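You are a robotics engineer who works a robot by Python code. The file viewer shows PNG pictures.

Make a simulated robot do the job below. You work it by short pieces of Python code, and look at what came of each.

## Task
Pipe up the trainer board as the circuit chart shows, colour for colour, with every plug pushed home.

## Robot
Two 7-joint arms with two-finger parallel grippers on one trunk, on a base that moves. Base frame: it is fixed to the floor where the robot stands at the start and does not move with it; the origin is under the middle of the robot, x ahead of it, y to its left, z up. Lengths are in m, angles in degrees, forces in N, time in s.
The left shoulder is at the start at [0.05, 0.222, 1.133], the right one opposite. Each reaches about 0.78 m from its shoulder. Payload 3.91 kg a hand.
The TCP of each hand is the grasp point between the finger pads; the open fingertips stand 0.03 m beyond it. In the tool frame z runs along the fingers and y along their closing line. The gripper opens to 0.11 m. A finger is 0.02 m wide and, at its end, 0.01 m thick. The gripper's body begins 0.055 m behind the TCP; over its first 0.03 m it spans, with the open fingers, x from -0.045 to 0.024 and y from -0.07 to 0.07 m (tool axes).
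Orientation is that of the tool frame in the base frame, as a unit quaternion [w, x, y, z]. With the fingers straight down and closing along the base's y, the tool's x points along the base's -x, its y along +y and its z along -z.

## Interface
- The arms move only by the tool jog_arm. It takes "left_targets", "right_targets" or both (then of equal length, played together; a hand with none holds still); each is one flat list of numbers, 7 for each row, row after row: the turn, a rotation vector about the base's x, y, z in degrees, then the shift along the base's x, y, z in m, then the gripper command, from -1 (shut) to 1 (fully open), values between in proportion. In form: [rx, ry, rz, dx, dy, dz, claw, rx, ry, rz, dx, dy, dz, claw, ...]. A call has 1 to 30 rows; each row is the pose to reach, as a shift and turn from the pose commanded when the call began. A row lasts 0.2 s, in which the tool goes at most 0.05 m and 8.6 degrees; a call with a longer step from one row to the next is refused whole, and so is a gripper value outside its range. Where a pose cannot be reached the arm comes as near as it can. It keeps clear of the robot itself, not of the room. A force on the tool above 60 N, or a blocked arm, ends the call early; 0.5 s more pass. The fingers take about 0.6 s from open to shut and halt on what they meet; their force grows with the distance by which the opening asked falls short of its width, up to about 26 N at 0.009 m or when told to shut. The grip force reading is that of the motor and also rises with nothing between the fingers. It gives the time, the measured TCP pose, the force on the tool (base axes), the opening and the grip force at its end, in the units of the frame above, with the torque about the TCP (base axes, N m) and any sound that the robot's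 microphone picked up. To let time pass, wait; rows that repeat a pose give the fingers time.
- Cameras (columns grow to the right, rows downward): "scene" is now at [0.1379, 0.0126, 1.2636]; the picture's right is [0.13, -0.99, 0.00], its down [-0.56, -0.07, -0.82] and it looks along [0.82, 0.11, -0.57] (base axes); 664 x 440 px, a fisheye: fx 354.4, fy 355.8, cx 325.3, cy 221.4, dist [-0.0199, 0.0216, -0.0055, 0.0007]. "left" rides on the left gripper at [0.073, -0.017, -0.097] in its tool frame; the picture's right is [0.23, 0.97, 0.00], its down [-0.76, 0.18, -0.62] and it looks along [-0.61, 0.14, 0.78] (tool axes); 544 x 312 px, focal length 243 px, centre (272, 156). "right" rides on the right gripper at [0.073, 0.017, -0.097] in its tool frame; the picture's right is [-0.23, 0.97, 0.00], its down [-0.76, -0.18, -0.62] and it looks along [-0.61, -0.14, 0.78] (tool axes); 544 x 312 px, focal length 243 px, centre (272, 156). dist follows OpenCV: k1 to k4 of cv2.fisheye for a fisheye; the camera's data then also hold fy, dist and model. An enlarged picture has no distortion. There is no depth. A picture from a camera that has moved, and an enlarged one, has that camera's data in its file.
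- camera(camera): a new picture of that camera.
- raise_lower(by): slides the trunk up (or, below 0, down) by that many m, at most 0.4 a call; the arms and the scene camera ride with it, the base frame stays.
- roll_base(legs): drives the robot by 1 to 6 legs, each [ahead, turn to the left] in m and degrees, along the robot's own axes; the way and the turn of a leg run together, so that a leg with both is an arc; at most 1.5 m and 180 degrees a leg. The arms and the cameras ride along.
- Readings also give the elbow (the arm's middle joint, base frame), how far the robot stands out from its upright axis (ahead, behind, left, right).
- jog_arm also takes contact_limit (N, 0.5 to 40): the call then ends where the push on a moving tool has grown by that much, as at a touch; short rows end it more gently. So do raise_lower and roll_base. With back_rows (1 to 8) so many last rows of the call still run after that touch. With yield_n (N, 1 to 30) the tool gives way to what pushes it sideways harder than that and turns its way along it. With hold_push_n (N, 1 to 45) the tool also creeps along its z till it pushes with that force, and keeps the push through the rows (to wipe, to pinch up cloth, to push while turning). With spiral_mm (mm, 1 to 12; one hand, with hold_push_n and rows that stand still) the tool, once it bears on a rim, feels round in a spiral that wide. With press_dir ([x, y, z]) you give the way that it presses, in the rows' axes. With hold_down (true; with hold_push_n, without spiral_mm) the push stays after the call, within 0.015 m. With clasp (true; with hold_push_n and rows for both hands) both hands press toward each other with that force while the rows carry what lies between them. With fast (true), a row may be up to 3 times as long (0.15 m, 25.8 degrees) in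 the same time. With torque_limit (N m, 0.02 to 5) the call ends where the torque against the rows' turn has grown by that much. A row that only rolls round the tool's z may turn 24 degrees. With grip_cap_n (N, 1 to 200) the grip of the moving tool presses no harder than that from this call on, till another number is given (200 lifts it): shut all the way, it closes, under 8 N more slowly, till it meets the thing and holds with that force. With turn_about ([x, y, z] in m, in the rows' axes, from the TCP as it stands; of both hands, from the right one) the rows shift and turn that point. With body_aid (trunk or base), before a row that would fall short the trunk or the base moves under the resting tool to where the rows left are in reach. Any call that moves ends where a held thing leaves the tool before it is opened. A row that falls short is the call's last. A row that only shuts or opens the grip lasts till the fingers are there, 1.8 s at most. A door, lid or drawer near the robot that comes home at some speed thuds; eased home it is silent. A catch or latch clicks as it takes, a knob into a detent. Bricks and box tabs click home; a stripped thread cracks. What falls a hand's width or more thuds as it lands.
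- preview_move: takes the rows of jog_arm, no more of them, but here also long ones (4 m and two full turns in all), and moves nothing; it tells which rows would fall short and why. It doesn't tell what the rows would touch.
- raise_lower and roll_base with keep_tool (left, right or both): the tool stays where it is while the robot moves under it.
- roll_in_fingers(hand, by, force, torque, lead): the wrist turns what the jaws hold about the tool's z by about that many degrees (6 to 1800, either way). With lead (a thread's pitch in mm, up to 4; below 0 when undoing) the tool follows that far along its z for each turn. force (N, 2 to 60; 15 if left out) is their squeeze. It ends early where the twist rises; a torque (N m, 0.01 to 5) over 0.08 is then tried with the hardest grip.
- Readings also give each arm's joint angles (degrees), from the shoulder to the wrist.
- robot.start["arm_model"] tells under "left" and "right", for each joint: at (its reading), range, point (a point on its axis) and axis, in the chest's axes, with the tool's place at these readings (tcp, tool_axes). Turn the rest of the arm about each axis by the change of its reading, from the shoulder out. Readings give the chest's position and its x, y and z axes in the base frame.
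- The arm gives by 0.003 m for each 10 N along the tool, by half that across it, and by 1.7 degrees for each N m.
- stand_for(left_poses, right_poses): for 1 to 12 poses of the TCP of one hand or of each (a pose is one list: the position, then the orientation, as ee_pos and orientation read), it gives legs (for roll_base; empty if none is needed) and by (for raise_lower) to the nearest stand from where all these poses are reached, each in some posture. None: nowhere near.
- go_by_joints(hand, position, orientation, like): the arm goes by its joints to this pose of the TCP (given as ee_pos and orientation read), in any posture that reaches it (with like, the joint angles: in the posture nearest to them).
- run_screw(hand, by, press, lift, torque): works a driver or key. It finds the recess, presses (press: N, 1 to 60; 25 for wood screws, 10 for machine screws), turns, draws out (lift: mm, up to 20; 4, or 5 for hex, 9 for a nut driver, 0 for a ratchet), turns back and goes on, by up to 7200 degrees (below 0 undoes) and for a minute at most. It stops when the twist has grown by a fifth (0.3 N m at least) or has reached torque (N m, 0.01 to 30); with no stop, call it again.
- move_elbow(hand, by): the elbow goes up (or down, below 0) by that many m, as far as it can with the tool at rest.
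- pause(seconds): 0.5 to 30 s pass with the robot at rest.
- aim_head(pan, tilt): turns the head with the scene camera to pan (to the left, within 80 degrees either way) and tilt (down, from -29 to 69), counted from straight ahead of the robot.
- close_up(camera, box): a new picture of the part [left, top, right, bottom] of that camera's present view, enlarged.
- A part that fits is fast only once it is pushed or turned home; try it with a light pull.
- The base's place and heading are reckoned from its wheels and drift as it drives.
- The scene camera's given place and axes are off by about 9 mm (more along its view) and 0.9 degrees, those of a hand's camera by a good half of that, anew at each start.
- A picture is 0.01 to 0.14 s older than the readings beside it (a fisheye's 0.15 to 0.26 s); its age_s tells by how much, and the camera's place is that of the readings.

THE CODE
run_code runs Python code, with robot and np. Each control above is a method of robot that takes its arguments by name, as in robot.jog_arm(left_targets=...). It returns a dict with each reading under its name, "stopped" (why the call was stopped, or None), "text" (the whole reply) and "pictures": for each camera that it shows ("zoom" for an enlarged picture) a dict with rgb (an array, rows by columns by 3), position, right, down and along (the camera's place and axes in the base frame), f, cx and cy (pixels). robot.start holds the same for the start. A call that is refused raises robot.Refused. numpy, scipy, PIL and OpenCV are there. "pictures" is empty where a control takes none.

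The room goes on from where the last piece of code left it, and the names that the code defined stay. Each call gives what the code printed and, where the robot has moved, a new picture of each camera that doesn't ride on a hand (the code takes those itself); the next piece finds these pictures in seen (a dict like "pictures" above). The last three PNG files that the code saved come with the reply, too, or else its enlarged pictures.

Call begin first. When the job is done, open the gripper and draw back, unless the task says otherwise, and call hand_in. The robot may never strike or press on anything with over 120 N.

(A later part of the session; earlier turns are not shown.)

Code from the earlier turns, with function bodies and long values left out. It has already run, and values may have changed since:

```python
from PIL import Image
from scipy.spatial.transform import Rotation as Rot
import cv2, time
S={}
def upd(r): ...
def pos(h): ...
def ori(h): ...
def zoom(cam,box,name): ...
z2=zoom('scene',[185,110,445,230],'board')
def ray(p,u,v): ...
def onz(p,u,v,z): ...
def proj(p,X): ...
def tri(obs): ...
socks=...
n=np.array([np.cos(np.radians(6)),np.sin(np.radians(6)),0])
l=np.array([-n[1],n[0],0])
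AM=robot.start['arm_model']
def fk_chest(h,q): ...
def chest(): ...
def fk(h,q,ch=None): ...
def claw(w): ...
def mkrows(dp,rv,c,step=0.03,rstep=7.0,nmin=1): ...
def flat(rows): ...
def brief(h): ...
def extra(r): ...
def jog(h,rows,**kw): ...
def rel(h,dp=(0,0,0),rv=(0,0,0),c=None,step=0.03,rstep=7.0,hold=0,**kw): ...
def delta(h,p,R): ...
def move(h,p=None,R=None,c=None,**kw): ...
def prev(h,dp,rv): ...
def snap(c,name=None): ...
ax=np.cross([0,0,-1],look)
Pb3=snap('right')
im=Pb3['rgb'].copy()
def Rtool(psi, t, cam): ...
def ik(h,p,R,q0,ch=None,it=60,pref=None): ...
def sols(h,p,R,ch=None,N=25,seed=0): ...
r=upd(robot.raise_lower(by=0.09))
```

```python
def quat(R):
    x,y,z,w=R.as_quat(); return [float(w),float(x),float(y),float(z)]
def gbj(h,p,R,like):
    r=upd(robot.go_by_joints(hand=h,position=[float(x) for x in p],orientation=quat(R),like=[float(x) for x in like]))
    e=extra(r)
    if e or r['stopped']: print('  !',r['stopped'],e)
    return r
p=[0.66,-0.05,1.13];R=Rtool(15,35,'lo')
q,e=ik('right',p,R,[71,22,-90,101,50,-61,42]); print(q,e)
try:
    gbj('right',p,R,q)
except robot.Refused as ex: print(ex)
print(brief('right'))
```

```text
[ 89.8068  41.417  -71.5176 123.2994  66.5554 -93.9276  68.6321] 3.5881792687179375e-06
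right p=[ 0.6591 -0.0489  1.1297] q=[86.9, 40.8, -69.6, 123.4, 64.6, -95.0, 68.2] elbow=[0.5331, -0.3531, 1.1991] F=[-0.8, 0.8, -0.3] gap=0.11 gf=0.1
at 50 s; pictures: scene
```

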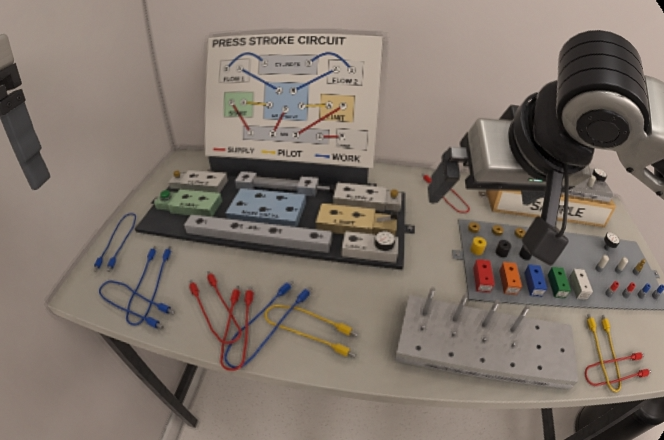

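```python
p=[0.76,0.17,1.02];R=Rtool(35,15,'lo')
print(prev('right',*delta('right',p,R)))
move('right',p,R); print(brief('right'))
Pa=snap('right','a'); zz=zoom('right',[170,20,370,170],'b')
```

```text
every row is in reach
right p=[0.7608 0.1678 1.02  ] q=[84.0, -11.0, -76.6, 42.7, 69.2, -81.9, 23.5] elbow=[0.5533, -0.0925, 1.1811] F=[-1.2, -0.1, 0.4] gap=0.11 gf=0.1
at 53 s; pictures: scene, a.png, b.png
```

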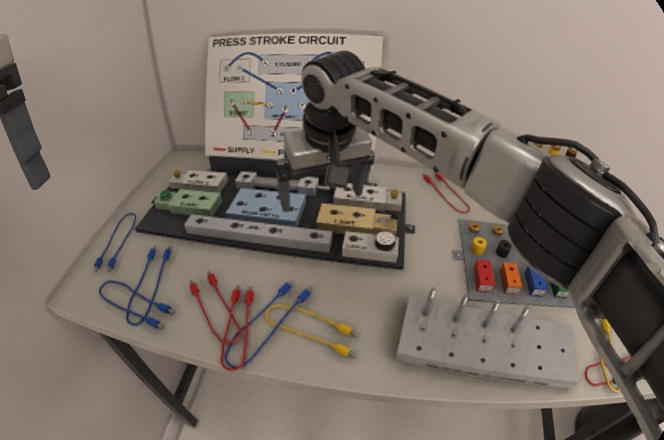

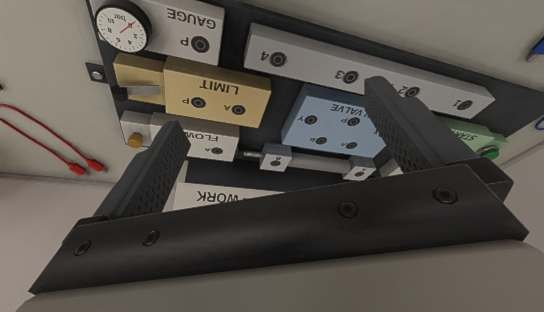

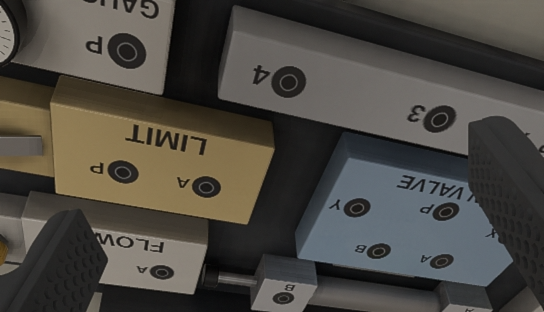

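```python
from scipy import ndimage as ndi
from scipy.optimize import least_squares
Ps=snap('scene')
for k,a,b in [('A4',(277,59),(312,235)),('GP',(199,44),(358,237)),('LA',(238,110),(336,212)),('MY',(310,119),(293,208)),('A1',(468,104),(202,221))]:
    print(k,tri([(Pa,*a),(Ps,*b)]))
def topview(p,c,half=0.02,res=0.0001):
    N=int(2*half/res); g=(np.arange(N)-N/2+0.5)*res
    X=np.stack([c[0]-g[:,None]+0*g[None,:],c[1]-g[None,:]+0*g[:,None],np.full((N,N),c[2])],-1).reshape(-1,3)
    uv=proj(p,X).reshape(N,N,2).astype(np.float32)
    im=cv2.remap(p['rgb'],uv[...,0],uv[...,1],cv2.INTER_CUBIC,borderMode=cv2.BORDER_CONSTANT)
    return im,(lambda u,v: np.array([c[0]-(v-N/2+0.5)*res,c[1]-(u-N/2+0.5)*res,c[2]]))
im,_=topview(Pa,np.array([0.88,0.3,0.875]),0.3,0.0006); Image.fromarray(im).save('a.png')
```

```text
A4 (array([0.7766, 0.1938, 0.9021]), [0.0056, 0.0056])
GP (array([0.7823, 0.1205, 0.912 ]), [0.0032, 0.0032])
LA (array([0.8221, 0.1672, 0.9274]), [0.0005, 0.0005])
MY (array([0.8268, 0.2508, 0.9109]), [0.0041, 0.0041])
A1 (array([0.757 , 0.4214, 0.8956]), [0.0029, 0.0029])
at 53 s; pictures: a.png
```

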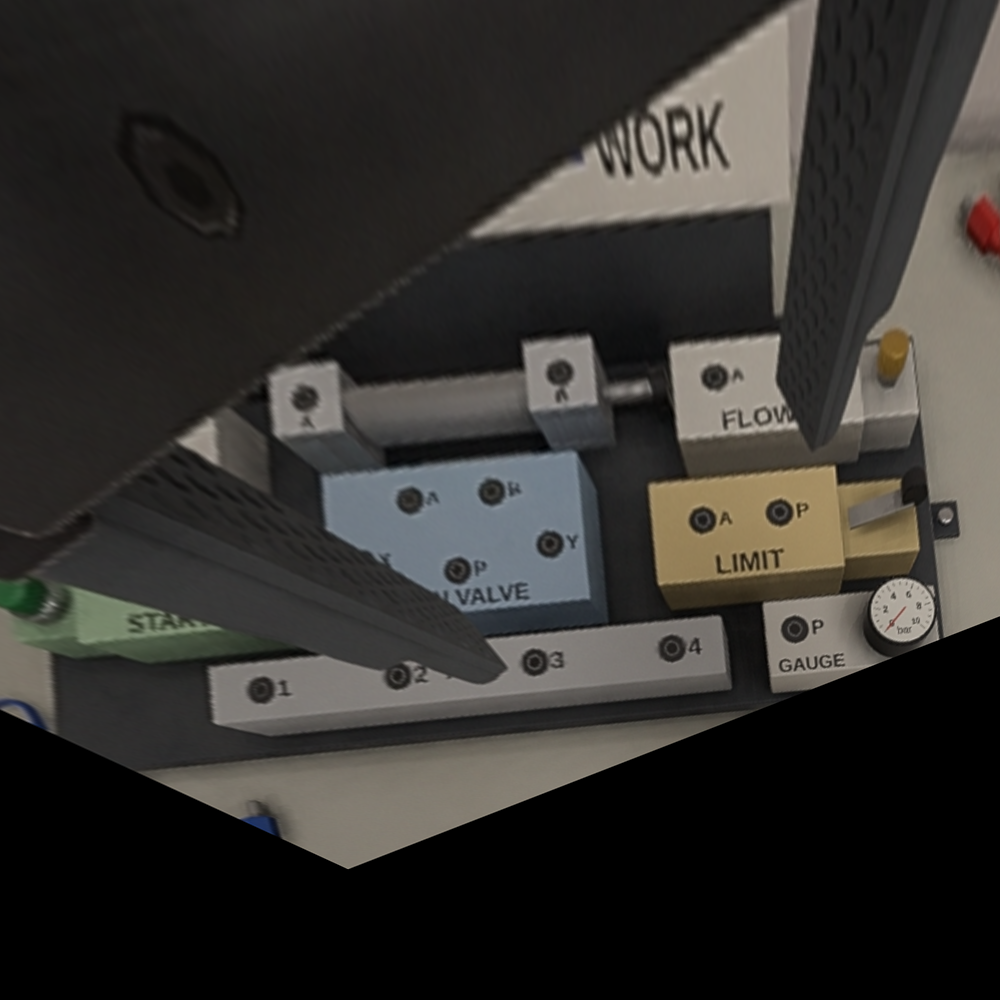

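```python
im,tw=topview(Pa,np.array([0.88,0.3,0.875]),0.3,0.0006)
SK={k:tw(*v) for k,v in {'CA':(304,398),'CB':(559,372),'F2A':(713,376),'MA':(410,498),'MB':(491,490),'MP':(457,569),'MY':(550,543),'LA':(703,519),'LP':(779,512),'A1':(261,689),'A2':(398,675),'A3':(535,661),'A4':(671,648),'GP':(795,628)}.items()}
S0={k:onz(z2,*v,0.875) for k,v in socks.items()}
A=np.array([[*S0[k][:2],1] for k in SK]);B=np.array([SK[k][:2] for k in SK]);M=np.linalg.lstsq(A,B,rcond=None)[0]
print(np.abs(A@M-B).max())
for k in S0:
    if k not in SK: SK[k]=np.r_[np.r_[S0[k][:2],1]@M,0.875]
CAL={c:np.zeros(6) for c in ['left','right','scene']}
def corr(p,cam,x=None):
    x=CAL[cam] if x is None else x
    Rg=np.stack([p['right'],p['down'],p['along']],1); Rt=Rg@Rot.from_rotvec(x[3:]).as_matrix()
    q=dict(p); q['position']=p['position']+Rg@x[:3]; q['right'],q['down'],q['along']=Rt.T; return q
SZ={'left':(544,312),'right':(544,312),'scene':(664,440)}
def zoom_at(cam,full,X,half,name=None,minpx=None):
    # enlarged picture about the world point X
    W,H=SZ[cam]; u,v=proj(corr(full,cam),X)[0]; d=np.linalg.norm(X-full['position'])
    hp=max(half*full['f']/d, 8)
    hx,hy=(hp*W/H,hp) if cam!='scene' else (hp,hp)
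    box=[max(0,u-hx),max(0,v-hy),min(W,u+hx),min(H,v+hy)]
    p=robot.close_up(camera=cam,box=[int(round(b)) for b in box])['pictures']['zoom']
    if name: Image.fromarray(p['rgb']).save(name+'.png')
    return p
def find_ring(p,X,half=0.024,dbg=False):
    res=0.0002; im,tw=topview(p,X,half,res); g=cv2.GaussianBlur(im.astype(np.float32).max(2),(0,0),1.0)
    N=g.shape[0]; yy,xx=np.mgrid[-60:61,-60:61]; rr=np.hypot(xx,yy)*res
    inner=((rr>0.0048)&(rr<0.0068)).astype(np.float32); outer=((rr>0.0085)&(rr<0.0100)).astype(np.float32)
    a=cv2.filter2D(g,-1,inner/inner.sum()); b=cv2.filter2D(g,-1,outer/outer.sum())
    sc=(b-a)/(b+5); m=50; sc2=sc[m:-m,m:-m]; v,u=np.unravel_index(sc2.argmax(),sc2.shape); u+=m; v+=m
    if sc2.max()<0.25: return None
    th=(a[v,u]+b[v,u])/2; pts=[]
    for an in np.linspace(0,2*np.pi,72,endpoint=False):
        rs=np.arange(0.0055,0.0105,0.00005)/res; val=ndi.map_coordinates(g,[v+rs*np.sin(an),u+rs*np.cos(an)],order=1)
        i=np.argmax(val>th)
        if i>0: 
            r_=rs[i-1]+(rs[i]-rs[i-1])*(th-val[i-1])/(val[i]-val[i-1]); pts.append([u+r_*np.cos(an),v+r_*np.sin(an)])
    if len(pts)<50: return None
    pts=np.array(pts); f=least_squares(lambda x:np.hypot(pts[:,0]-x[0],pts[:,1]-x[1])-x[2],[u,v,38],loss='cauchy',f_scale=0.7)
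    good=(np.abs(f.fun)<2.0).sum()
    if good<52: return None
    return tw(f.x[0],f.x[1]),f.x[2]*res,good
OBS=[]
def observe(cam,keys=None,store=True,M=None):
    M=SK if M is None else M
    full=snap(cam); W,H=SZ[cam]; out={}
    for k in (keys or M):
        X=M[k]; fc=corr(full,cam)
        if (X-fc['position'])@fc['along']<0.03: continue
        u,v=proj(fc,X)[0]
        if not(8<u<W-8 and 8<v<(H-8 if cam=='scene' else 225)): continue
        p=zoom_at(cam,full,X,0.03); pc=corr(p,cam); f=find_ring(pc,X)
        if f is None: continue
        uv=proj(pc,f[0])[0]; out[k]=f
        if store: OBS.append((cam,k,{a:b for a,b in p.items() if a!='rgb'},uv,S['time_s']))
    return out
t0=time.time(); o=observe('right'); print(time.time()-t0)
for k,f in o.items(): print(k,f[0]-SK[k],round(f[1],4),f[2])
```

```text
0.0031168873682287934
14.642337322235107
CA [0.0006 0.0012 0.    ] 0.0082 72
CB [0.0006 0.0008 0.    ] 0.0082 72
F2A [ 0.0002 -0.      0.    ] 0.0082 72
MA [-0.0006  0.0015  0.    ] 0.0083 72
MB [-0.0004  0.0008  0.    ] 0.0083 72
MP [-0.0003  0.0008  0.    ] 0.0082 72
MY [-0.0001  0.0011  0.    ] 0.0083 72
LA [-0.0001  0.001   0.    ] 0.0083 72
LP [0.0004 0.0005 0.    ] 0.0083 72
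A1 [-0.0001  0.0013  0.    ] 0.0083 72
A2 [-0.0002  0.0011  0.    ] 0.0083 56
A3 [-0.0003  0.001   0.    ] 0.0083 72
A4 [0.0002 0.0002 0.    ] 0.0083 72
GP [-0.0003  0.0008  0.    ] 0.0083 72
at 53 s; pictures: 078_zoom.png, 079_zoom.png, 080_zoom.png
```

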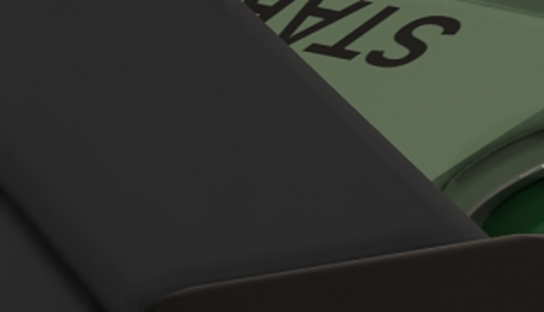

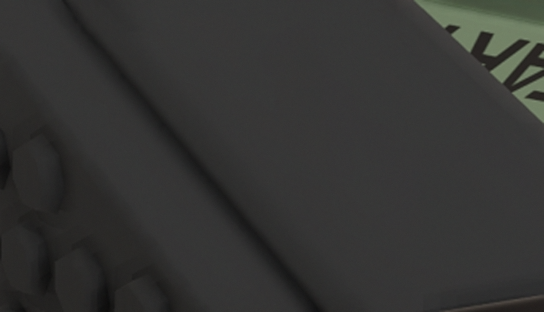

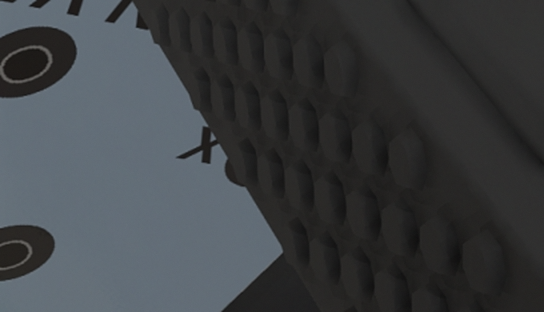

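```python
move('right',[0.66,0.05,1.08],Rtool(25,20,'lo'))
r=upd(robot.roll_base(legs=[[0.13,0]])); print(r['stopped'],extra(r),S['robot x, y, heading'],S['chest position'])
OBS.clear()
for p,psi,t in [([0.80,0.12,1.03],10,10),([0.82,0.22,1.0],60,25),([0.86,0.16,1.0],95,20),([0.80,0.05,1.0],-25,5)]:
    R=Rtool(psi,t,'lo'); tx=prev('right',*delta('right',p,R)); print(tx)
    if not tx.startswith('every'): continue
    move('right',p,R); print(brief('right')); o=observe('right',keys=None); print({k:(f[0]-SK[k])[:2].round(4).tolist() for k,f in o.items()})
snap('right','a');
```

```text
None [] [0.3318, 0.0316, 6.6] [0.3356, 0.0311, 1.2096]
every row is in reach
right p=[0.7999 0.1212 1.0301] q=[81.0, 5.7, -77.1, 82.2, 69.7, -97.2, 69.6] elbow=[0.7039, -0.1644, 1.1678] F=[0.0, -0.3, 0.2] gap=0.11 gf=0.0
{'CA': [-0.001, 0.0017], 'F2A': [-0.002, 0.0003], 'MA': [-0.0024, 0.0015], 'MB': [-0.0024, 0.0009], 'MP': [-0.0022, 0.0008], 'MY': [-0.0021, 0.0011], 'LA': [-0.0022, 0.0013], 'LP': [-0.0019, 0.0009], 'A4': [-0.0018, 0.0003], 'GP': [-0.0024, 0.0012], 'F2B': [-0.0009, 0.0037], 'MX': [-0.0013, 0.0003]}
every row is in reach
right p=[0.8208 0.2194 1.0009] q=[77.5, -1.4, -79.9, 70.6, 67.4, -71.5, 17.1] elbow=[0.694, -0.1235, 1.1501] F=[0.0, -0.1, 0.6] gap=0.11 gf=0.2
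{'CA': [0.0009, -0.0004], 'CB': [0.0022, 0.0003], 'F2A': [0.0027, -0.0008], 'MA': [-0.0002, -0.0], 'MB': [0.0003, -0.0003], 'MP': [0.0001, -0.0007], 'MY': [0.0007, -0.0001], 'A2': [-0.0001, -0.0012], 'A3': [0.0, -0.0006], 'F1B': [0.0008, -0.0036], 'F1A': [0.001, -0.0013], 'F2B': [0.0046, 0.002], 'SA': [0.0001, -0.0018], 'MX': [0.0006, -0.0017]}
every row is in reach
right p=[0.861  0.1592 0.9977] q=[78.1, 1.5, -74.7, 55.8, 84.0, -79.4, -37.3] elbow=[0.6999, -0.14, 1.1552] F=[-0.2, -0.5, 0.0] gap=0.11 gf=0.2
{'CA': [-0.0, 0.0021], 'CB': [0.0003, 0.0029], 'F2A': [0.0001, 0.002], 'MA': [-0.0017, 0.0024], 'MB': [-0.0015, 0.0022], 'MP': [-0.0017, 0.0017], 'MY': [-0.0014, 0.0026], 'LA': [-0.0014, 0.003], 'A1': [-0.0011, -0.0005], 'A2': [-0.0015, 0.0011], 'A3': [-0.0019, 0.002], 'A4': [-0.0017, 0.0018], 'SA': [-0.0007, 0.0003], 'MX': [-0.0007, 0.0006]}
every row is in reach
right p=[0.7965 0.0495 1.0027] q=[76.4, 16.2, -76.4, 89.3, 71.8, -100.3, 101.1] elbow=[0.6972, -0.2155, 1.1498] F=[0.0, 0.1, 0.2] gap=0.11 gf=0.1
{'F2A': [-0.0015, 0.0039], 'LA': [-0.0027, 0.0051], 'LP': [-0.0025, 0.0041]}
at 65 s; pictures: scene, a.png
```

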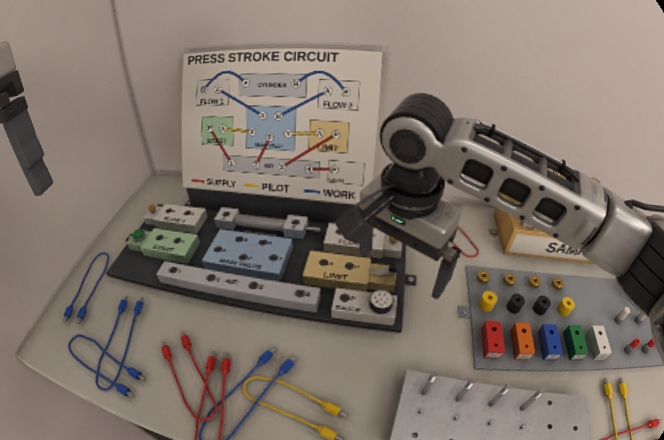

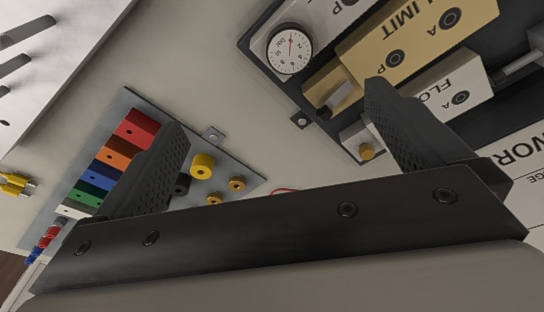

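```python
def views(h,L):
    for p,psi,t in L:
        R=Rtool(psi,t,'lo'); tx=prev(h,*delta(h,p,R))
        if not tx.startswith('every'): print(tx); continue
        move(h,p,R); print(brief(h),'elbow l',round(np.array(S[h+'_elbow'])@l,3)); o=observe(h); print(list(o))
views('right',[([0.85,0.2,0.95],40,30),([0.8,0.2,0.95],5,30),([0.7,-0.2,1.12],10,25)][:2])
move('right',[0.8,0.15,1.05]); move('right',[0.72,-0.2,1.14],Rtool(15,25,'lo'))
for pan,tilt in [(20,40),(0,55),(45,35)]:
    upd(robot.aim_head(pan=pan,tilt=tilt)); robot.pause(seconds=0.5); o=observe('scene'); print(len(o))
upd(robot.aim_head(pan=20,tilt=42))
views('left',[([0.75,0.36,1.08],0,10),([0.8,0.36,1.0],-35,20)])
snap('left','a');
```

```text
right p=[0.8502 0.1995 0.949 ] q=[75.6, 0.8, -89.1, 71.1, 56.4, -62.7, 42.7] elbow=[0.6956, -0.135, 1.1393] F=[0.9, -0.6, 0.7] gap=0.11 gf=0.0 elbow l -0.207
['CA', 'CB', 'MB', 'MP', 'MY', 'LA', 'LP', 'A2', 'F2B', 'SP', 'SA', 'MX']
right p=[0.8014 0.2003 0.9498] q=[74.3, -7.7, -90.4, 74.4, 44.5, -85.0, 86.2] elbow=[0.681, -0.094, 1.1298] F=[-0.1, 1.2, -0.5] gap=0.11 gf=0.1 elbow l -0.165
['CA', 'CB', 'F2A', 'MA', 'MP', 'MY', 'LA', 'LP', 'A4', 'GP', 'F2B']
20
20
15
left p=[0.7523 0.3597 1.08  ] q=[-36.5, 134.9, 28.6, 107.4, 115.1, -57.4, 32.2] elbow=[0.4772, 0.4741, 1.3747] F=[-0.4, 0.4, 0.1] gap=0.11 gf=0.1 elbow l 0.422
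['CA', 'CB', 'MA', 'MB', 'MP', 'MY', 'LA', 'LP', 'A1', 'A2', 'A3', 'F1A', 'F2B', 'SP', 'SA', 'MX']
left p=[0.7956 0.3605 0.9997] q=[-56.5, 128.5, 36.8, 99.2, 112.1, -42.7, -10.5] elbow=[0.5031, 0.4987, 1.3063] F=[-0.3, -0.1, -0.2] gap=0.11 gf=0.2 elbow l 0.443
['CA', 'CB', 'F2A', 'MA', 'MB', 'MP', 'MY', 'A3', 'A4', 'GP', 'F1A', 'F2B', 'MX']
at 84 s; pictures: scene, a.png
```

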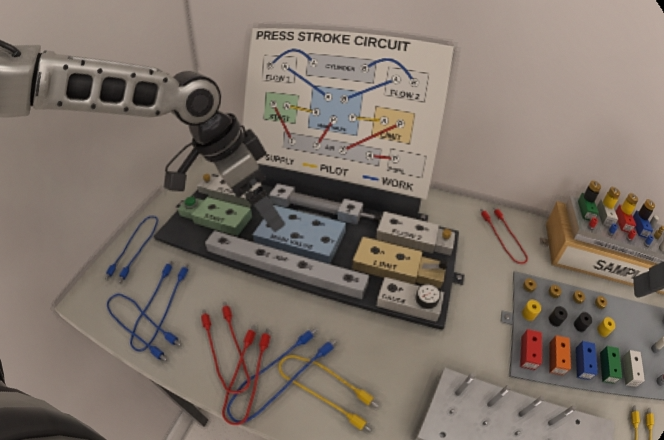

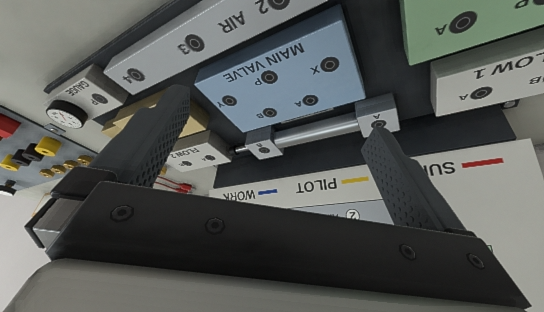

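```python
views('left',[([0.84,0.36,0.95],-60,30),([0.86,0.33,1.0],-90,15),([0.80,0.42,0.96],15,28)])
keys=list(SK)
def unpack(x): return {c:x[6*i:6*i+6] for i,c in enumerate(['left','right','scene'])},{k:x[18+3*i:21+3*i] for i,k in enumerate(keys)}
def resid(x,per=False):
    cal,M=unpack(x); out=[]
    for cam,k,p,uv,t in OBS:
        o,d=ray(corr(p,cam,cal[cam]),*uv); v=M[k]-o; e=v-d*(v@d); out.append(e*1000*(0.5 if cam=='scene' else 1))
    if per: return np.array(out)
    pri=np.concatenate([np.r_[cal[c][:3]/0.006,cal[c][3:]/0.012]*0.3 for c in cal])
    return np.r_[np.ravel(out),pri]
x0=np.r_[np.zeros(18),np.ravel([SK[k] for k in keys])]
f=least_squares(resid,x0,loss='soft_l1',f_scale=0.5,x_scale=0.01)
cal,M=unpack(f.x); e=resid(f.x,True)
for c in cal: print(c,cal[c][:3]*1000,np.degrees(cal[c][3:]))
for k in keys: print(k,M[k],round(M[k]@n,4),round(M[k]@l,4))
for t in sorted(set(o[4] for o in OBS)):
    i=[j for j,o in enumerate(OBS) if o[4]==t]; print(t,OBS[i[0]][0],len(i),e[i].mean(0).round(2),np.linalg.norm(e[i],axis=1).max().round(2))
snap('left','a');
```

```text
left p=[0.8424 0.3574 0.9523] q=[-67.3, 140.6, 27.9, 77.9, 162.2, -37.7, -77.9] elbow=[0.5606, 0.4648, 1.287] F=[-0.9, -0.4, 0.5] gap=0.11 gf=0.0 elbow l 0.404
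['CB', 'F2A', 'MA', 'MB', 'MP', 'MY', 'LA', 'LP', 'A3', 'F2B']
left hand would fall short: row 3, 4 (row 3: joint 1, 2 at its end (1 is at the shoulder); short by 0.013 m and 8.0 degrees; another posture of the arm reaches the last pose; with body_aid the robot looks for a place from which the rows are in reach)
left p=[0.8014 0.422  0.9574] q=[-52.4, 138.3, 15.7, 104.4, 70.3, -26.5, 79.2] elbow=[0.5287, 0.4693, 1.3328] F=[0.5, -0.7, -0.4] gap=0.11 gf=0.0 elbow l 0.411
['CA', 'CB', 'MA', 'MB', 'F1B', 'F1A', 'SP', 'SA', 'MX']
left [-3.725  -2.1782 -1.7211] [-0.4579 -0.8263  0.0385]
right [ 1.4492  2.0259 -0.1305] [-0.4837 -0.1608  0.3081]
scene [ 4.5218 -2.6753 -2.95  ] [-0.665  -0.1388  0.7733]
CA [0.939  0.4119 0.8846] 0.9769 0.3115
CB [0.9529 0.2624 0.8846] 0.9751 0.1613
F2A [0.9496 0.1716 0.8845] 0.9623 0.0714
MA [0.8785 0.35   0.8846] 0.9103 0.2562
MB [0.8831 0.3021 0.8844] 0.9098 0.2081
MP [0.8371 0.3218 0.8846] 0.8661 0.2326
MY [0.8521 0.2679 0.8845] 0.8754 0.1774
LA [0.8652 0.1788 0.8848] 0.8791 0.0874
LP [0.8691 0.1341 0.8849] 0.8784 0.0425
A1 [0.768  0.4358 0.8851] 0.8094 0.3531
A2 [0.7755 0.3564 0.8845] 0.8085 0.2733
A3 [0.783  0.2767 0.8846] 0.8077 0.1934
A4 [0.7907 0.197  0.8844] 0.8069 0.1132
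GP [0.8012 0.1255 0.8845] 0.81 0.041
F1B [0.9129 0.5484 0.8851] 0.9652 0.45
F1A [0.9184 0.5001 0.8846] 0.9657 0.4014
F2B [0.954  0.1221 0.8846] 0.9616 0.0217
SP [0.8332 0.5165 0.8852] 0.8826 0.4266
SA [0.8376 0.4723 0.8848] 0.8824 0.3821
MX [0.8419 0.3781 0.8843] 0.8769 0.288
56.9 right 12 [-0.03  0.26  0.02] 0.56
58.9 right 14 [0.13 0.21 0.27] 0.73
60.7 right 14 [-0.05 -0.06 -0.1 ] 0.39
64.9 right 3 [0.02 0.13 0.02] 0.34
67.4 right 12 [ 0.12 -0.11  0.14] 0.82
68.9 right 11 [-0.26 -0.21 -0.45] 0.93
74.4 scene 20 [ 0.01 -0.03 -0.  ] 0.32
76.1 scene 20 [ 0.06 -0.03  0.03] 0.31
78.2 scene 15 [-0.1   0.01 -0.06] 0.24
82.1 left 16 [-0.08  0.07 -0.05] 0.59
83.8 left 13 [-0.36 -0.73 -0.06] 1.39
85.2 left 10 [0.62 0.38 0.04] 1.17
88.0 left 9 [0.06 0.06 0.17] 0.45
at 88 s; pictures: scene, a.png
```

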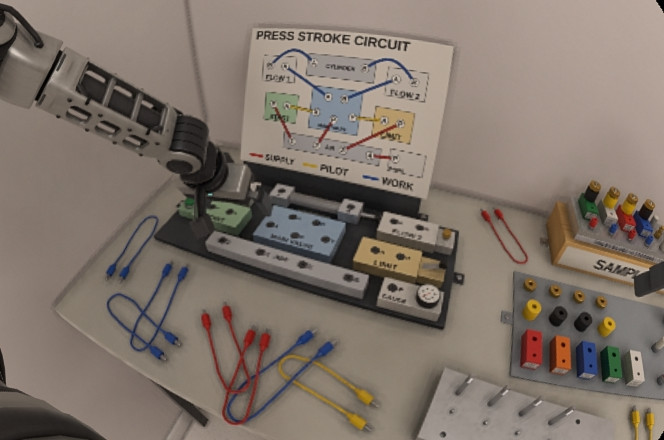

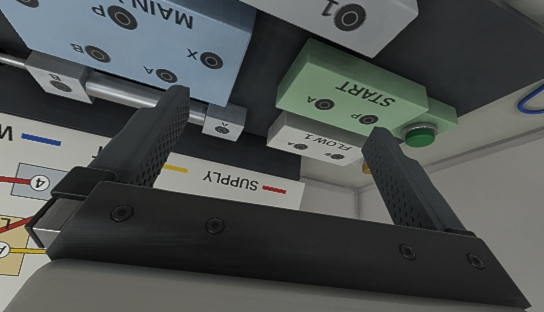

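```python
CAL.update({c:cal[c].copy() for c in cal}); ZS=0.8846
SK={k:np.r_[M[k][:2],ZS] for k in keys}; SK0={k:v.copy() for k,v in SK.items()}
import pickle; pickle.dump((CAL,SK0),open('cal.pkl','wb'))
move('left',[0.72,0.38,1.1],Rtool(0,25,'lo')); print(brief('left'))
upd(robot.aim_head(pan=20,tilt=55)); robot.pause(seconds=0.5)
Pf=snap('scene')
pz=corr(zoom_at('scene',Pf,np.array([0.64,0.25,0.85]),0.2),'scene')
im,twh=topview(pz,np.array([0.64,0.25,0.852]),0.2,0.0004); Image.fromarray(im).save('a.png')
pz1=corr(zoom_at('scene',Pf,np.array([0.61,0.1,0.85]),0.04,'b'),'scene')
```

```text
left p=[0.7173 0.3809 1.0991] q=[-15.1, 125.1, 12.4, 124.2, 98.9, -47.1, 40.6] elbow=[0.3958, 0.5051, 1.3744] F=[-0.9, 0.1, 0.7] gap=0.11 gf=0.0
at 91 s; pictures: scene, a.png, b.png
```

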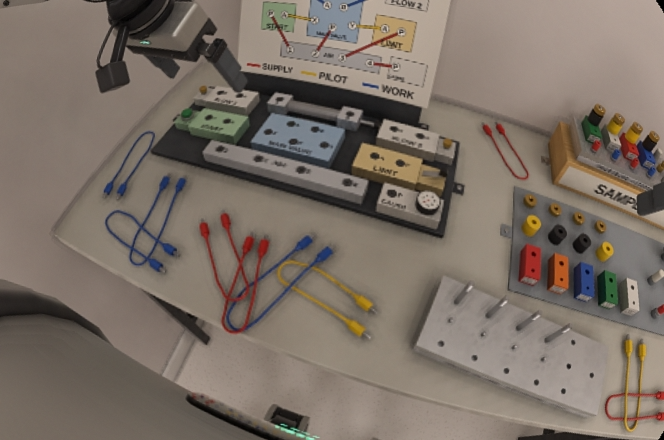

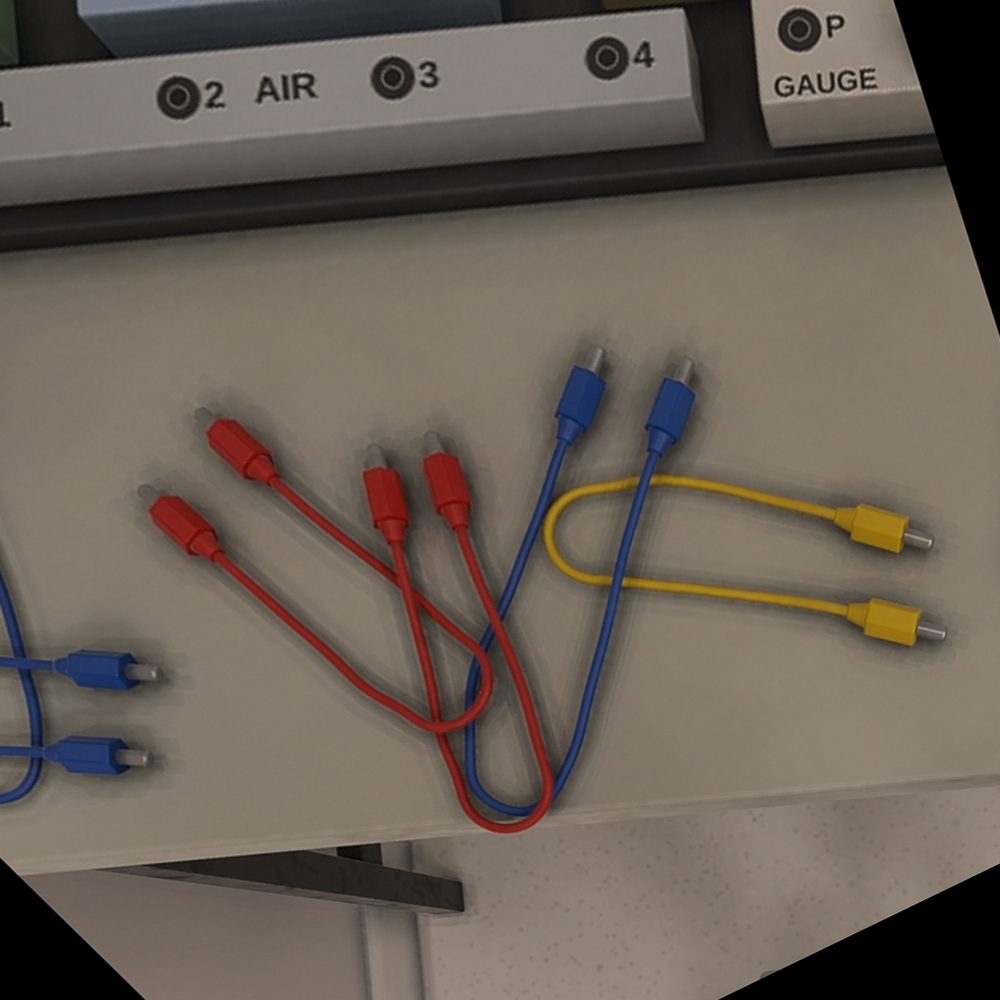

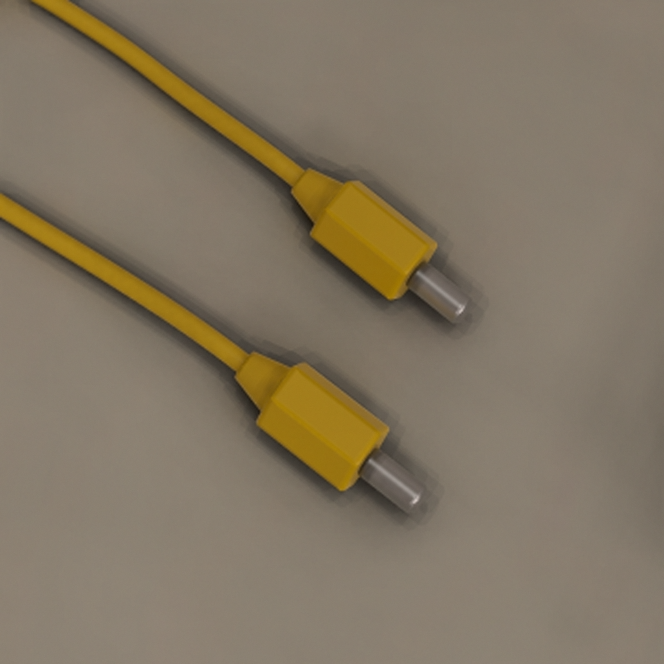

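```python
zoom_at('scene',Pf,twh(470,700),0.06,'a'); zoom_at('scene',Pf,np.array([0.58,0.46,0.85]),0.08,'b');
pzl=corr(zoom_at('scene',Pf,np.array([0.63,0.52,0.85]),0.16),'scene')
im,twl=topview(pzl,np.array([0.63,0.52,0.852]),0.16,0.0004); Image.fromarray(im).save('c.png')
```

```text
at 91 s; pictures: a.png, b.png, c.png
```

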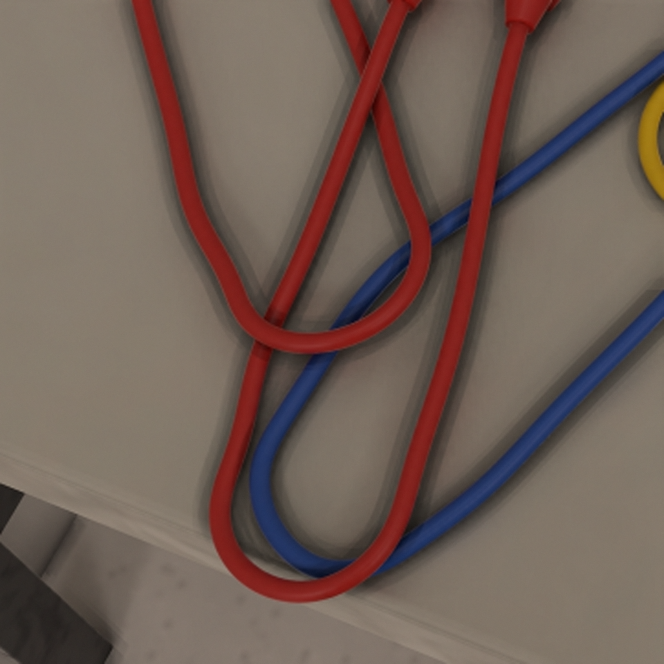

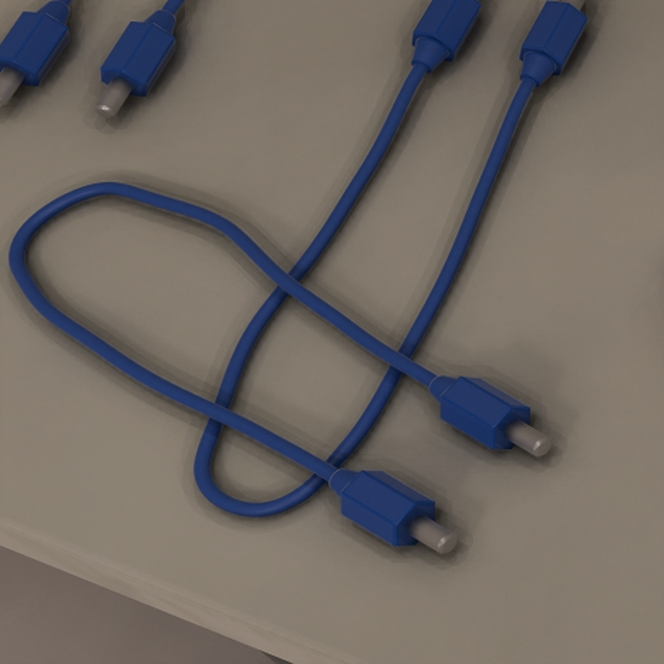

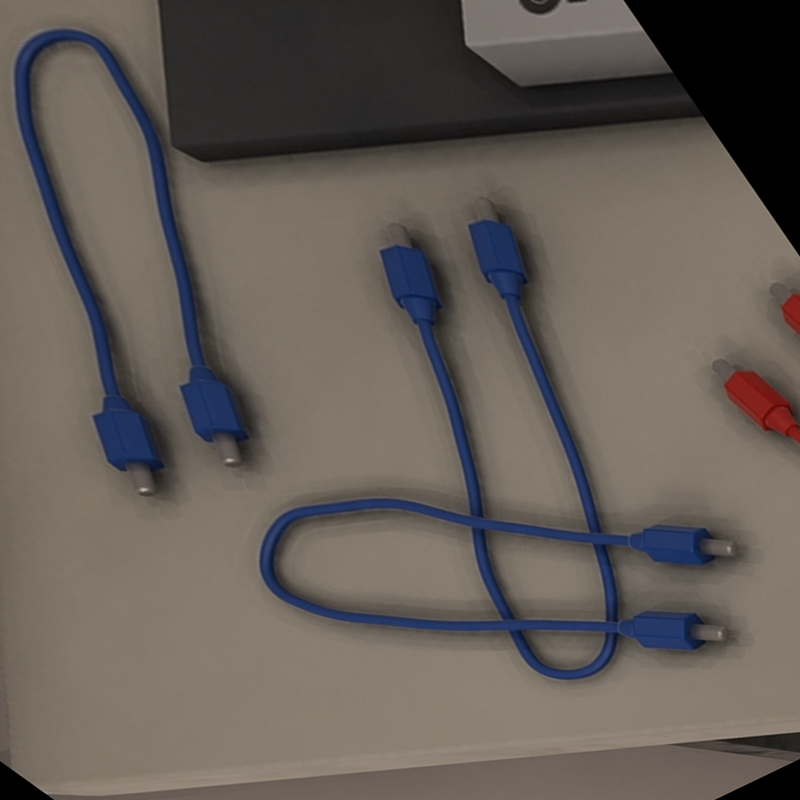

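```python
r=upd(robot.roll_base(legs=[[-0.13,0]])); print(r['stopped'],extra(r),S['robot x, y, heading'],S['chest position'])
for h,p,psi,t in [('left',[0.57,0.40,0.877],-90,0),('left',[0.64,0.16,1.27],-55,20),('left',[0.64,0.14,0.92],-55,32),('right',[0.64,0.1,1.27],65,15),('right',[0.64,0.14,0.92],65,32)]:
    print(h,p,psi,t)
    for m,q,e in sols(h,p,Rtool(psi,t,'lo'))[:12:2]: print('  ',round(m),q.round(),e.round(2),round(e@l,2))
print(brief('left'));print(brief('right'))
```

```text
None [] [0.2054, 0.0167, 7.0] [0.2064, 0.0156, 1.2103]
left [0.57, 0.4, 0.877] -90 0
   38 [ 56.  66. -74. 102.  73. -77. -61.] [0.32 0.52 1.14] 0.48
   21 [ 26.  55. -33. 102.  59. -94. -69.] [0.3  0.49 1.06] 0.46
   9 [  17.   42.  -14.  102. -134.  106.  102.] [0.29 0.44 1.  ] 0.41
   5 [  16.   37.   -9.  102. -140.  110.   98.] [0.29 0.43 0.98] 0.39
   4 [103. -19. 136. 102.  84.  47.   8.] [0.52 0.19 1.26] 0.14
   3 [102. -20. 135. 102.  85.  48.   8.] [0.52 0.19 1.26] 0.13
left [0.64, 0.16, 1.27] -55 20
   20 [ 148.   28. -126.   90.  144.  -71.  -17.] [0.37 0.38 1.43] 0.34
   6 [  99.   28.  -55.   90.   98. -109.    5.] [0.48 0.4  1.27] 0.35
   2 [  96.   26.  -50.   90.   94. -113.    6.] [0.49 0.39 1.25] 0.34
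left [0.64, 0.14, 0.92] -55 32
   36 [ 36.  33. -47. 108.  55. -75. -10.] [0.37 0.41 1.01] 0.37
   36 [ 33.  30. -42. 108.  53. -79. -12.] [0.37 0.4  1.  ] 0.36
   16 [ 18.   4. -15. 108.  32. -99. -34.] [0.34 0.27 0.93] 0.24
   4 [  33.   30.  -42.  108. -127.   78.  168.] [0.37 0.4  1.  ] 0.36
   3 [  16.  -20.    4.  108.    8. -108.  -59.] [0.34 0.15 0.95] 0.12
   2 [  82.   43. -105.  108. -108.   41. -170.] [0.44 0.45 1.17] 0.41
right [0.64, 0.1, 1.27] 65 15
   23 [121.  11. -86.  75. 115. -92.  11.] [ 0.54 -0.21  1.36] -0.26
   7 [ 105.    6.  -61.   75.   94. -108.   15.] [ 0.57 -0.18  1.3 ] -0.24
   6 [ 104.    6.  -60.   76.   93. -109.   15.] [ 0.57 -0.18  1.29] -0.24
   5 [ 103.    5.  -58.   76.   91. -110.   15.] [ 0.57 -0.18  1.29] -0.23
   3 [ 102.    4.  -56.   75.   89. -112.   15.] [ 0.57 -0.17  1.28] -0.23
   2 [ 101.    4.  -55.   75.   88. -113.   15.] [ 0.57 -0.17  1.28] -0.23
right [0.64, 0.14, 0.92] 65 32
   25 [ 34.   2. -46.  96.  31. -84.  -4.] [ 0.46 -0.18  0.97] -0.22
   23 [ 31.   0. -43.  96.  28. -86.  -7.] [ 0.45 -0.17  0.96] -0.21
   18 [ 101.    6. -129.   96. -111.   26. -131.] [ 0.58 -0.18  1.26] -0.24
   9 [ 21. -14. -28.  96.  13. -92. -24.] [ 0.39 -0.1   0.95] -0.14
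   3 [  49.   13.  -66.   96. -136.   73. -169.] [ 0.51 -0.22  1.02] -0.27
   2 [ 18. -21. -22.  96.   5. -93. -32.] [ 0.37 -0.07  0.95] -0.11
left p=[0.5879 0.3673 1.1003] q=[-15.3, 125.2, 12.5, 124.1, 99.0, -47.0, 40.7] elbow=[0.2667, 0.4897, 1.3755] F=[0.2, 0.0, -0.4] gap=0.11 gf=0.0
right p=[ 0.5924 -0.2159  1.1432] q=[82.7, 78.2, -55.8, 135.6, 89.6, -93.6, 48.1] elbow=[0.3903, -0.477, 1.21] F=[0.6, 1.2, -0.5] gap=0.11 gf=0.1
at 93 s; pictures: scene
```

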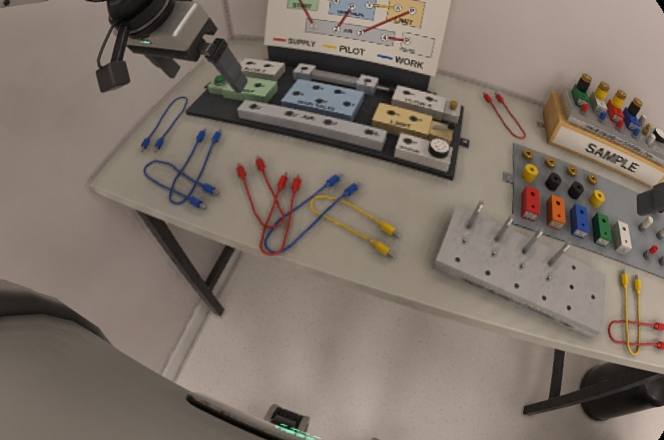

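```python
c0=twl(670,545); print(c0)
p=np.r_[c0[:2],0.98]; R=Rtool(-92,0,'lo')
q,e=ik('left',p,R,[70,60,-75,105,80,-85,-50]); print(q,e)
gbj('left',p,R,q); rel('left',c=claw(0.04)); print(brief('left'))
def look(cam,X,half=0.035,name=None):
    full=snap(cam); return corr(zoom_at(cam,full,np.array(X),half,name),cam)
v1=look('left',c0,0.03,'a'); v2=look('scene',c0,0.035,'b')
```

```text
[0.5718 0.4118 0.852 ]
[ 70.8701  71.0274 -74.6813 106.232   83.31   -88.9928 -64.2631] 0.00013749884256416186
left p=[0.5716 0.4127 0.9789] q=[66.1, 70.3, -69.8, 105.9, 81.9, -89.9, -64.5] elbow=[0.3061, 0.5268, 1.1713] F=[0.7, -0.2, 0.1] gap=0.0399 gf=0.0
at 97 s; pictures: scene, a.png, b.png
```

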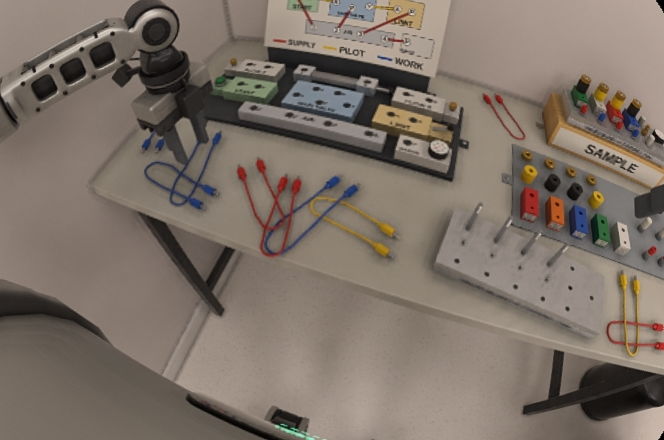

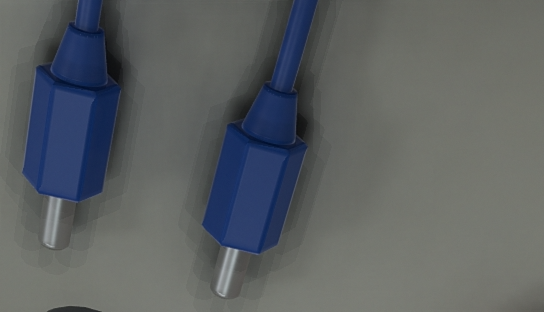

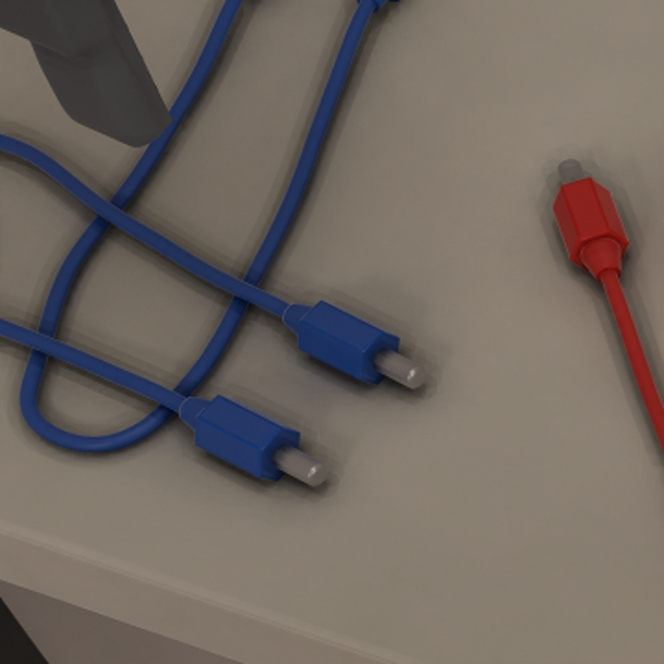

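```python
def cmask(rgb,col):
    f=cv2.GaussianBlur(rgb.astype(np.float32),(0,0),0.8); R,G,B=f[...,0]+4,f[...,1]+4,f[...,2]+4
    if col=='blue': m=(B>1.55*R)&(B>1.3*G)
    elif col=='red': m=(R>1.9*G)&(R>1.9*B)
    else: m=(R>2.4*B)&(G>1.8*B)&(G>0.6*R)
    m=m.astype(np.uint8); return cv2.morphologyEx(m,cv2.MORPH_CLOSE,np.ones((3,3),np.uint8))
DIM=dict(hl=0.010,R=0.008,cl=0.008,r1=0.0055,r2=0.003,pin=0.012,rp=0.003)
def frame(a):
    a=a/np.linalg.norm(a); ref=np.array([0,0,1.]) if abs(a[2])<0.75 else np.array([1.,0,0])
    u=np.cross(ref,a); u/=np.linalg.norm(u); return u,np.cross(a,u),a
def parts(c,a,roll,D=None,uv=None):
    D=D or DIM; a=a/np.linalg.norm(a)
    u=frame(a)[0] if uv is None else uv-a*(uv@a); u=u/np.linalg.norm(u); v=np.cross(a,u)
    def ring(s,r,N,ph=0):
        t=ph+np.arange(N)*2*np.pi/N; return c+s*a+r*(np.cos(t)[:,None]*u+np.sin(t)[:,None]*v)
    body=np.vstack([ring(-D['hl'],D['R'],6,roll),ring(D['hl'],D['R'],6,roll)])
    cone=np.vstack([ring(-D['hl'],D['r1'],16),ring(-D['hl']-D['cl'],D['r2'],16)])
    pin=np.vstack([ring(D['hl'],D['rp'],16),ring(D['hl']+D['pin']-0.001,D['rp'],16),ring(D['hl']+D['pin'],D['rp']-0.001,16)])
    return body,cone,pin
def hull(P): return P[cv2.convexHull(P.astype(np.float32),returnPoints=False)[:,0]]
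def sdist(H,Q):
    A=H; B=np.roll(H,-1,0); E=B-A; W=Q[:,None,:]-A[None]; t=np.clip((W*E).sum(2)/((E*E).sum(1)+1e-12),0,1)
    d=np.linalg.norm(W-t[...,None]*E,axis=2).min(1); cr=E[None,:,0]*W[...,1]-E[None,:,1]*W[...,0]
    ins=(cr>=0).all(1)|(cr<=0).all(1); return np.where(ins,-d,d)
def contour(p,col):
    m=cmask(p['rgb'],col); cs,_=cv2.findContours(m,cv2.RETR_LIST,cv2.CHAIN_APPROX_NONE)
    cs=[c[:,0] for c in cs if len(c)>30]
    if not cs: return np.zeros((0,2)),np.zeros(0)
    Q=np.vstack(cs).astype(float); H,W=m.shape
    Q=Q[(Q[:,0]>2)&(Q[:,1]>2)&(Q[:,0]<W-3)&(Q[:,1]<H-3)]
    g=cv2.GaussianBlur(m.astype(np.float32),(0,0),2); gx=cv2.Sobel(g,-1,1,0); gy=cv2.Sobel(g,-1,0,1)
    i,j=Q[:,1].astype(int),Q[:,0].astype(int); N=-np.stack([gx[i,j],gy[i,j]],1); N/=np.linalg.norm(N,axis=1,keepdims=True)+1e-9
    O=np.clip(Q+5*N,0,[W-1,H-1]).astype(int); br=p['rgb'][O[:,1],O[:,0]].astype(float).mean(1)
    return Q+0.3*N,br
def fit_plug(views,col,c,a,freeD=False,occl=None,prior=None,name=None,gates=(0.006,0.003,0.0015),rolls=(0,0.35,0.7)):
    c=np.array(c,float); a=np.array(a,float)/np.linalg.norm(a); u0,v0,_=frame(a)
    C=[contour(p,col) for p in views]; dk=['hl','R','cl','r1','r2']
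    def un(x):
        D=dict(DIM)
        if freeD: D.update({k:DIM[k]+x[6+i]/1000 for i,k in enumerate(dk)})
        aa=a+x[3]*0.05*u0+x[4]*0.05*v0; return c+x[:3]/1000,aa/np.linalg.norm(aa),x[5]*0.3,D
    def sd(x,Qs):
        cc,aa,ro,D=un(x); b,co,pi=parts(cc,aa,ro,D,u0); out=[]
        for p,Q in zip(views,Qs):
            sc=((cc-p['position'])@p['along'])/p['f']
            out.append(np.minimum(sdist(hull(proj(p,b)),Q),sdist(hull(proj(p,co)),Q))*sc if len(Q) else np.zeros(0))
        return out
    best=None
    for r0 in rolls:
        x=np.zeros(11 if freeD else 6); x[5]=r0/0.3
        for gate in gates:
            d=sd(x,[q for q,_ in C]); cc,aa,ro,D=un(x); b,co,pi=parts(cc,aa,ro,D,u0); Qs=[]
            for vi,(p,(Q,br),di) in enumerate(zip(views,C,d)):
                ok=np.abs(di)<gate
                if len(Q):
                    sc=((cc-p['position'])@p['along'])/p['f']
                    ok&=sdist(hull(proj(p,pi)),Q)*sc>0.0005 if (p['position']-cc)@aa>0.008 else True
                    hs=parts(cc-aa*(2*D['hl']+D['cl']+0.0003),aa,0,dict(D,R=0.0035),u0)[0]
                    ok&=sdist(hull(proj(p,hs)),Q)>0
                    if occl is not None:
                        for Hh in occl(p,cc): ok&=sdist(Hh,Q)*sc>0.0008
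                Q2=Q[ok]; Qs.append(Q2[::max(1,len(Q2)//110)])
            def res(x):
                r=np.concatenate(sd(x,Qs))*1000
                ex=0.02*x[:6] if prior is None else np.r_[0.02*x[:6],prior(*un(x)[:2])]
                return np.r_[r,ex]
            f=least_squares(res,x,loss='cauchy',f_scale=max(0.2,gate*150),diff_step=None,max_nfev=30); x=f.x
        r=np.concatenate(sd(x,Qs))*1000; score=np.mean(np.minimum(np.abs(r),0.6)) if len(r) else 9
        if best is None or score<best[0]: best=(score,x,Qs)
    score,x,Qs=best; cc,aa,ro,D=un(x)
    if name: overlay(views,cc,aa,name,ro,D,u0,Qs)
    return dict(c=cc,a=aa,roll=ro,D=D,score=round(score,3),n=[len(q) for q in Qs])
def overlay(views,cc,aa,name,ro=0,D=None,u0=None,Qs=None,marks=(),half=0.03,size=360):
    tiles=[]
    for i,p in enumerate(views):
        sc=((cc-p['position'])@p['along'])/p['f']; k=size/(2*half/sc); m=proj(p,cc+0.002*aa)[0]
        T=lambda P:(np.array(P)-m)*k+size/2
        im=cv2.warpAffine(p['rgb'],np.array([[k,0,size/2-k*m[0]],[0,k,size/2-k*m[1]]]),(size,size),flags=cv2.INTER_CUBIC)
        im=(255*(im/255.)**0.7).astype(np.uint8)
        for P in parts(cc,aa,ro,D,u0): cv2.polylines(im,[np.round(T(hull(proj(p,P)))*8).astype(np.int32)],True,(0,255,0),1,cv2.LINE_AA,3)
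        if Qs is not None:
            for q in Qs[i][::2]: cv2.circle(im,tuple(np.round(T(q)).astype(int).tolist()),1,(255,255,255),-1)
        for X in marks: cv2.drawMarker(im,tuple(np.round(T(proj(p,X)[0])).astype(int).tolist()),(255,0,255),cv2.MARKER_CROSS,9,1)
        tiles.append(im)
    Image.fromarray(np.hstack(tiles)).save(name+'.png')
ct,_=tri([(v1,255,188),(v2,345,341)]); tip,e=tri([(v1,225,294),(v2,419,377)]); print(ct,tip,e)
t0=time.time(); F=fit_plug([v1,v2],'blue',ct,tip-ct,freeD=True,name='a'); print(F,time.time()-t0)
```

```text
[0.5695 0.4065 0.8555] [0.5683 0.3845 0.8545] [0.0003, 0.0003]
{'c': array([0.5691, 0.4067, 0.8554]), 'a': array([-0.07  , -0.9975,  0.002 ]), 'roll': np.float64(1.0681093540730056), 'D': {'hl': np.float64(0.009587217569564065), 'R': np.float64(0.007246734100884222), 'cl': np.float64(0.012625719663340713), 'r1': np.float64(0.005171116596876354), 'r2': np.float64(0.0011847352487924512), 'pin': 0.012, 'rp': 0.003}, 'score': np.float64(0.168), 'n': [142, 126]} 4.674113512039185
at 97 s; pictures: a.png
```

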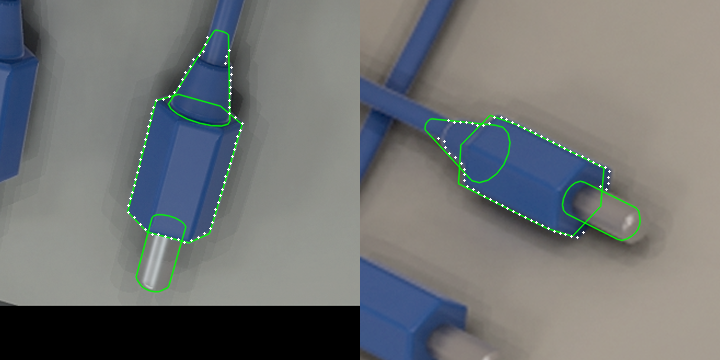

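```python
DIM.update(hl=0.0097,R=0.0073,cl=0.008,r1=0.0052,r2=0.0028,pin=0.0123,rp=0.0025); ZT=0.849
def azi(a): return np.degrees(np.arctan2(a[1],a[0]))
def settle(h,p,R=None,tol=0.0006,n=3):
    for i in range(n):
        dp,rv=delta(h,p,R)
        if np.linalg.norm(dp)<tol and np.linalg.norm(rv)<0.5: break
        rel(h,dp,rv,hold=1)
def pick_vert(h,c,psi,w=0.026,dz=0.0):
    R=Rtool(psi,0,'lo'); p=np.r_[c[:2],ZT+0.032+dz]
    move(h,p+[0,0,0.025],R,c=claw(w),hold=1); settle(h,p+[0,0,0.025],R)
    r=move(h,p,R,step=0.006,contact_limit=6); 
    rel(h,c=-1,hold=2); print(brief(h))
pick_vert('left',F['c'],azi(F['a']))
rel('left',[0,0,0.06],step=0.015); print(brief('left'))
snap('left','a');
```

```text
left p=[0.5688 0.406  0.8805] q=[55.6, 66.4, -74.4, 100.7, 73.6, -77.0, -66.4] elbow=[0.3143, 0.519, 1.1412] F=[0.6, 0.9, -0.2] gap=0.0134 gf=26.2
left p=[0.5681 0.405  0.9418] q=[60.8, 69.2, -70.3, 105.6, 78.1, -85.4, -65.6] elbow=[0.3067, 0.5234, 1.1623] F=[0.2, -0.2, -0.6] gap=0.0134 gf=26.0
at 104 s; pictures: scene, a.png
```

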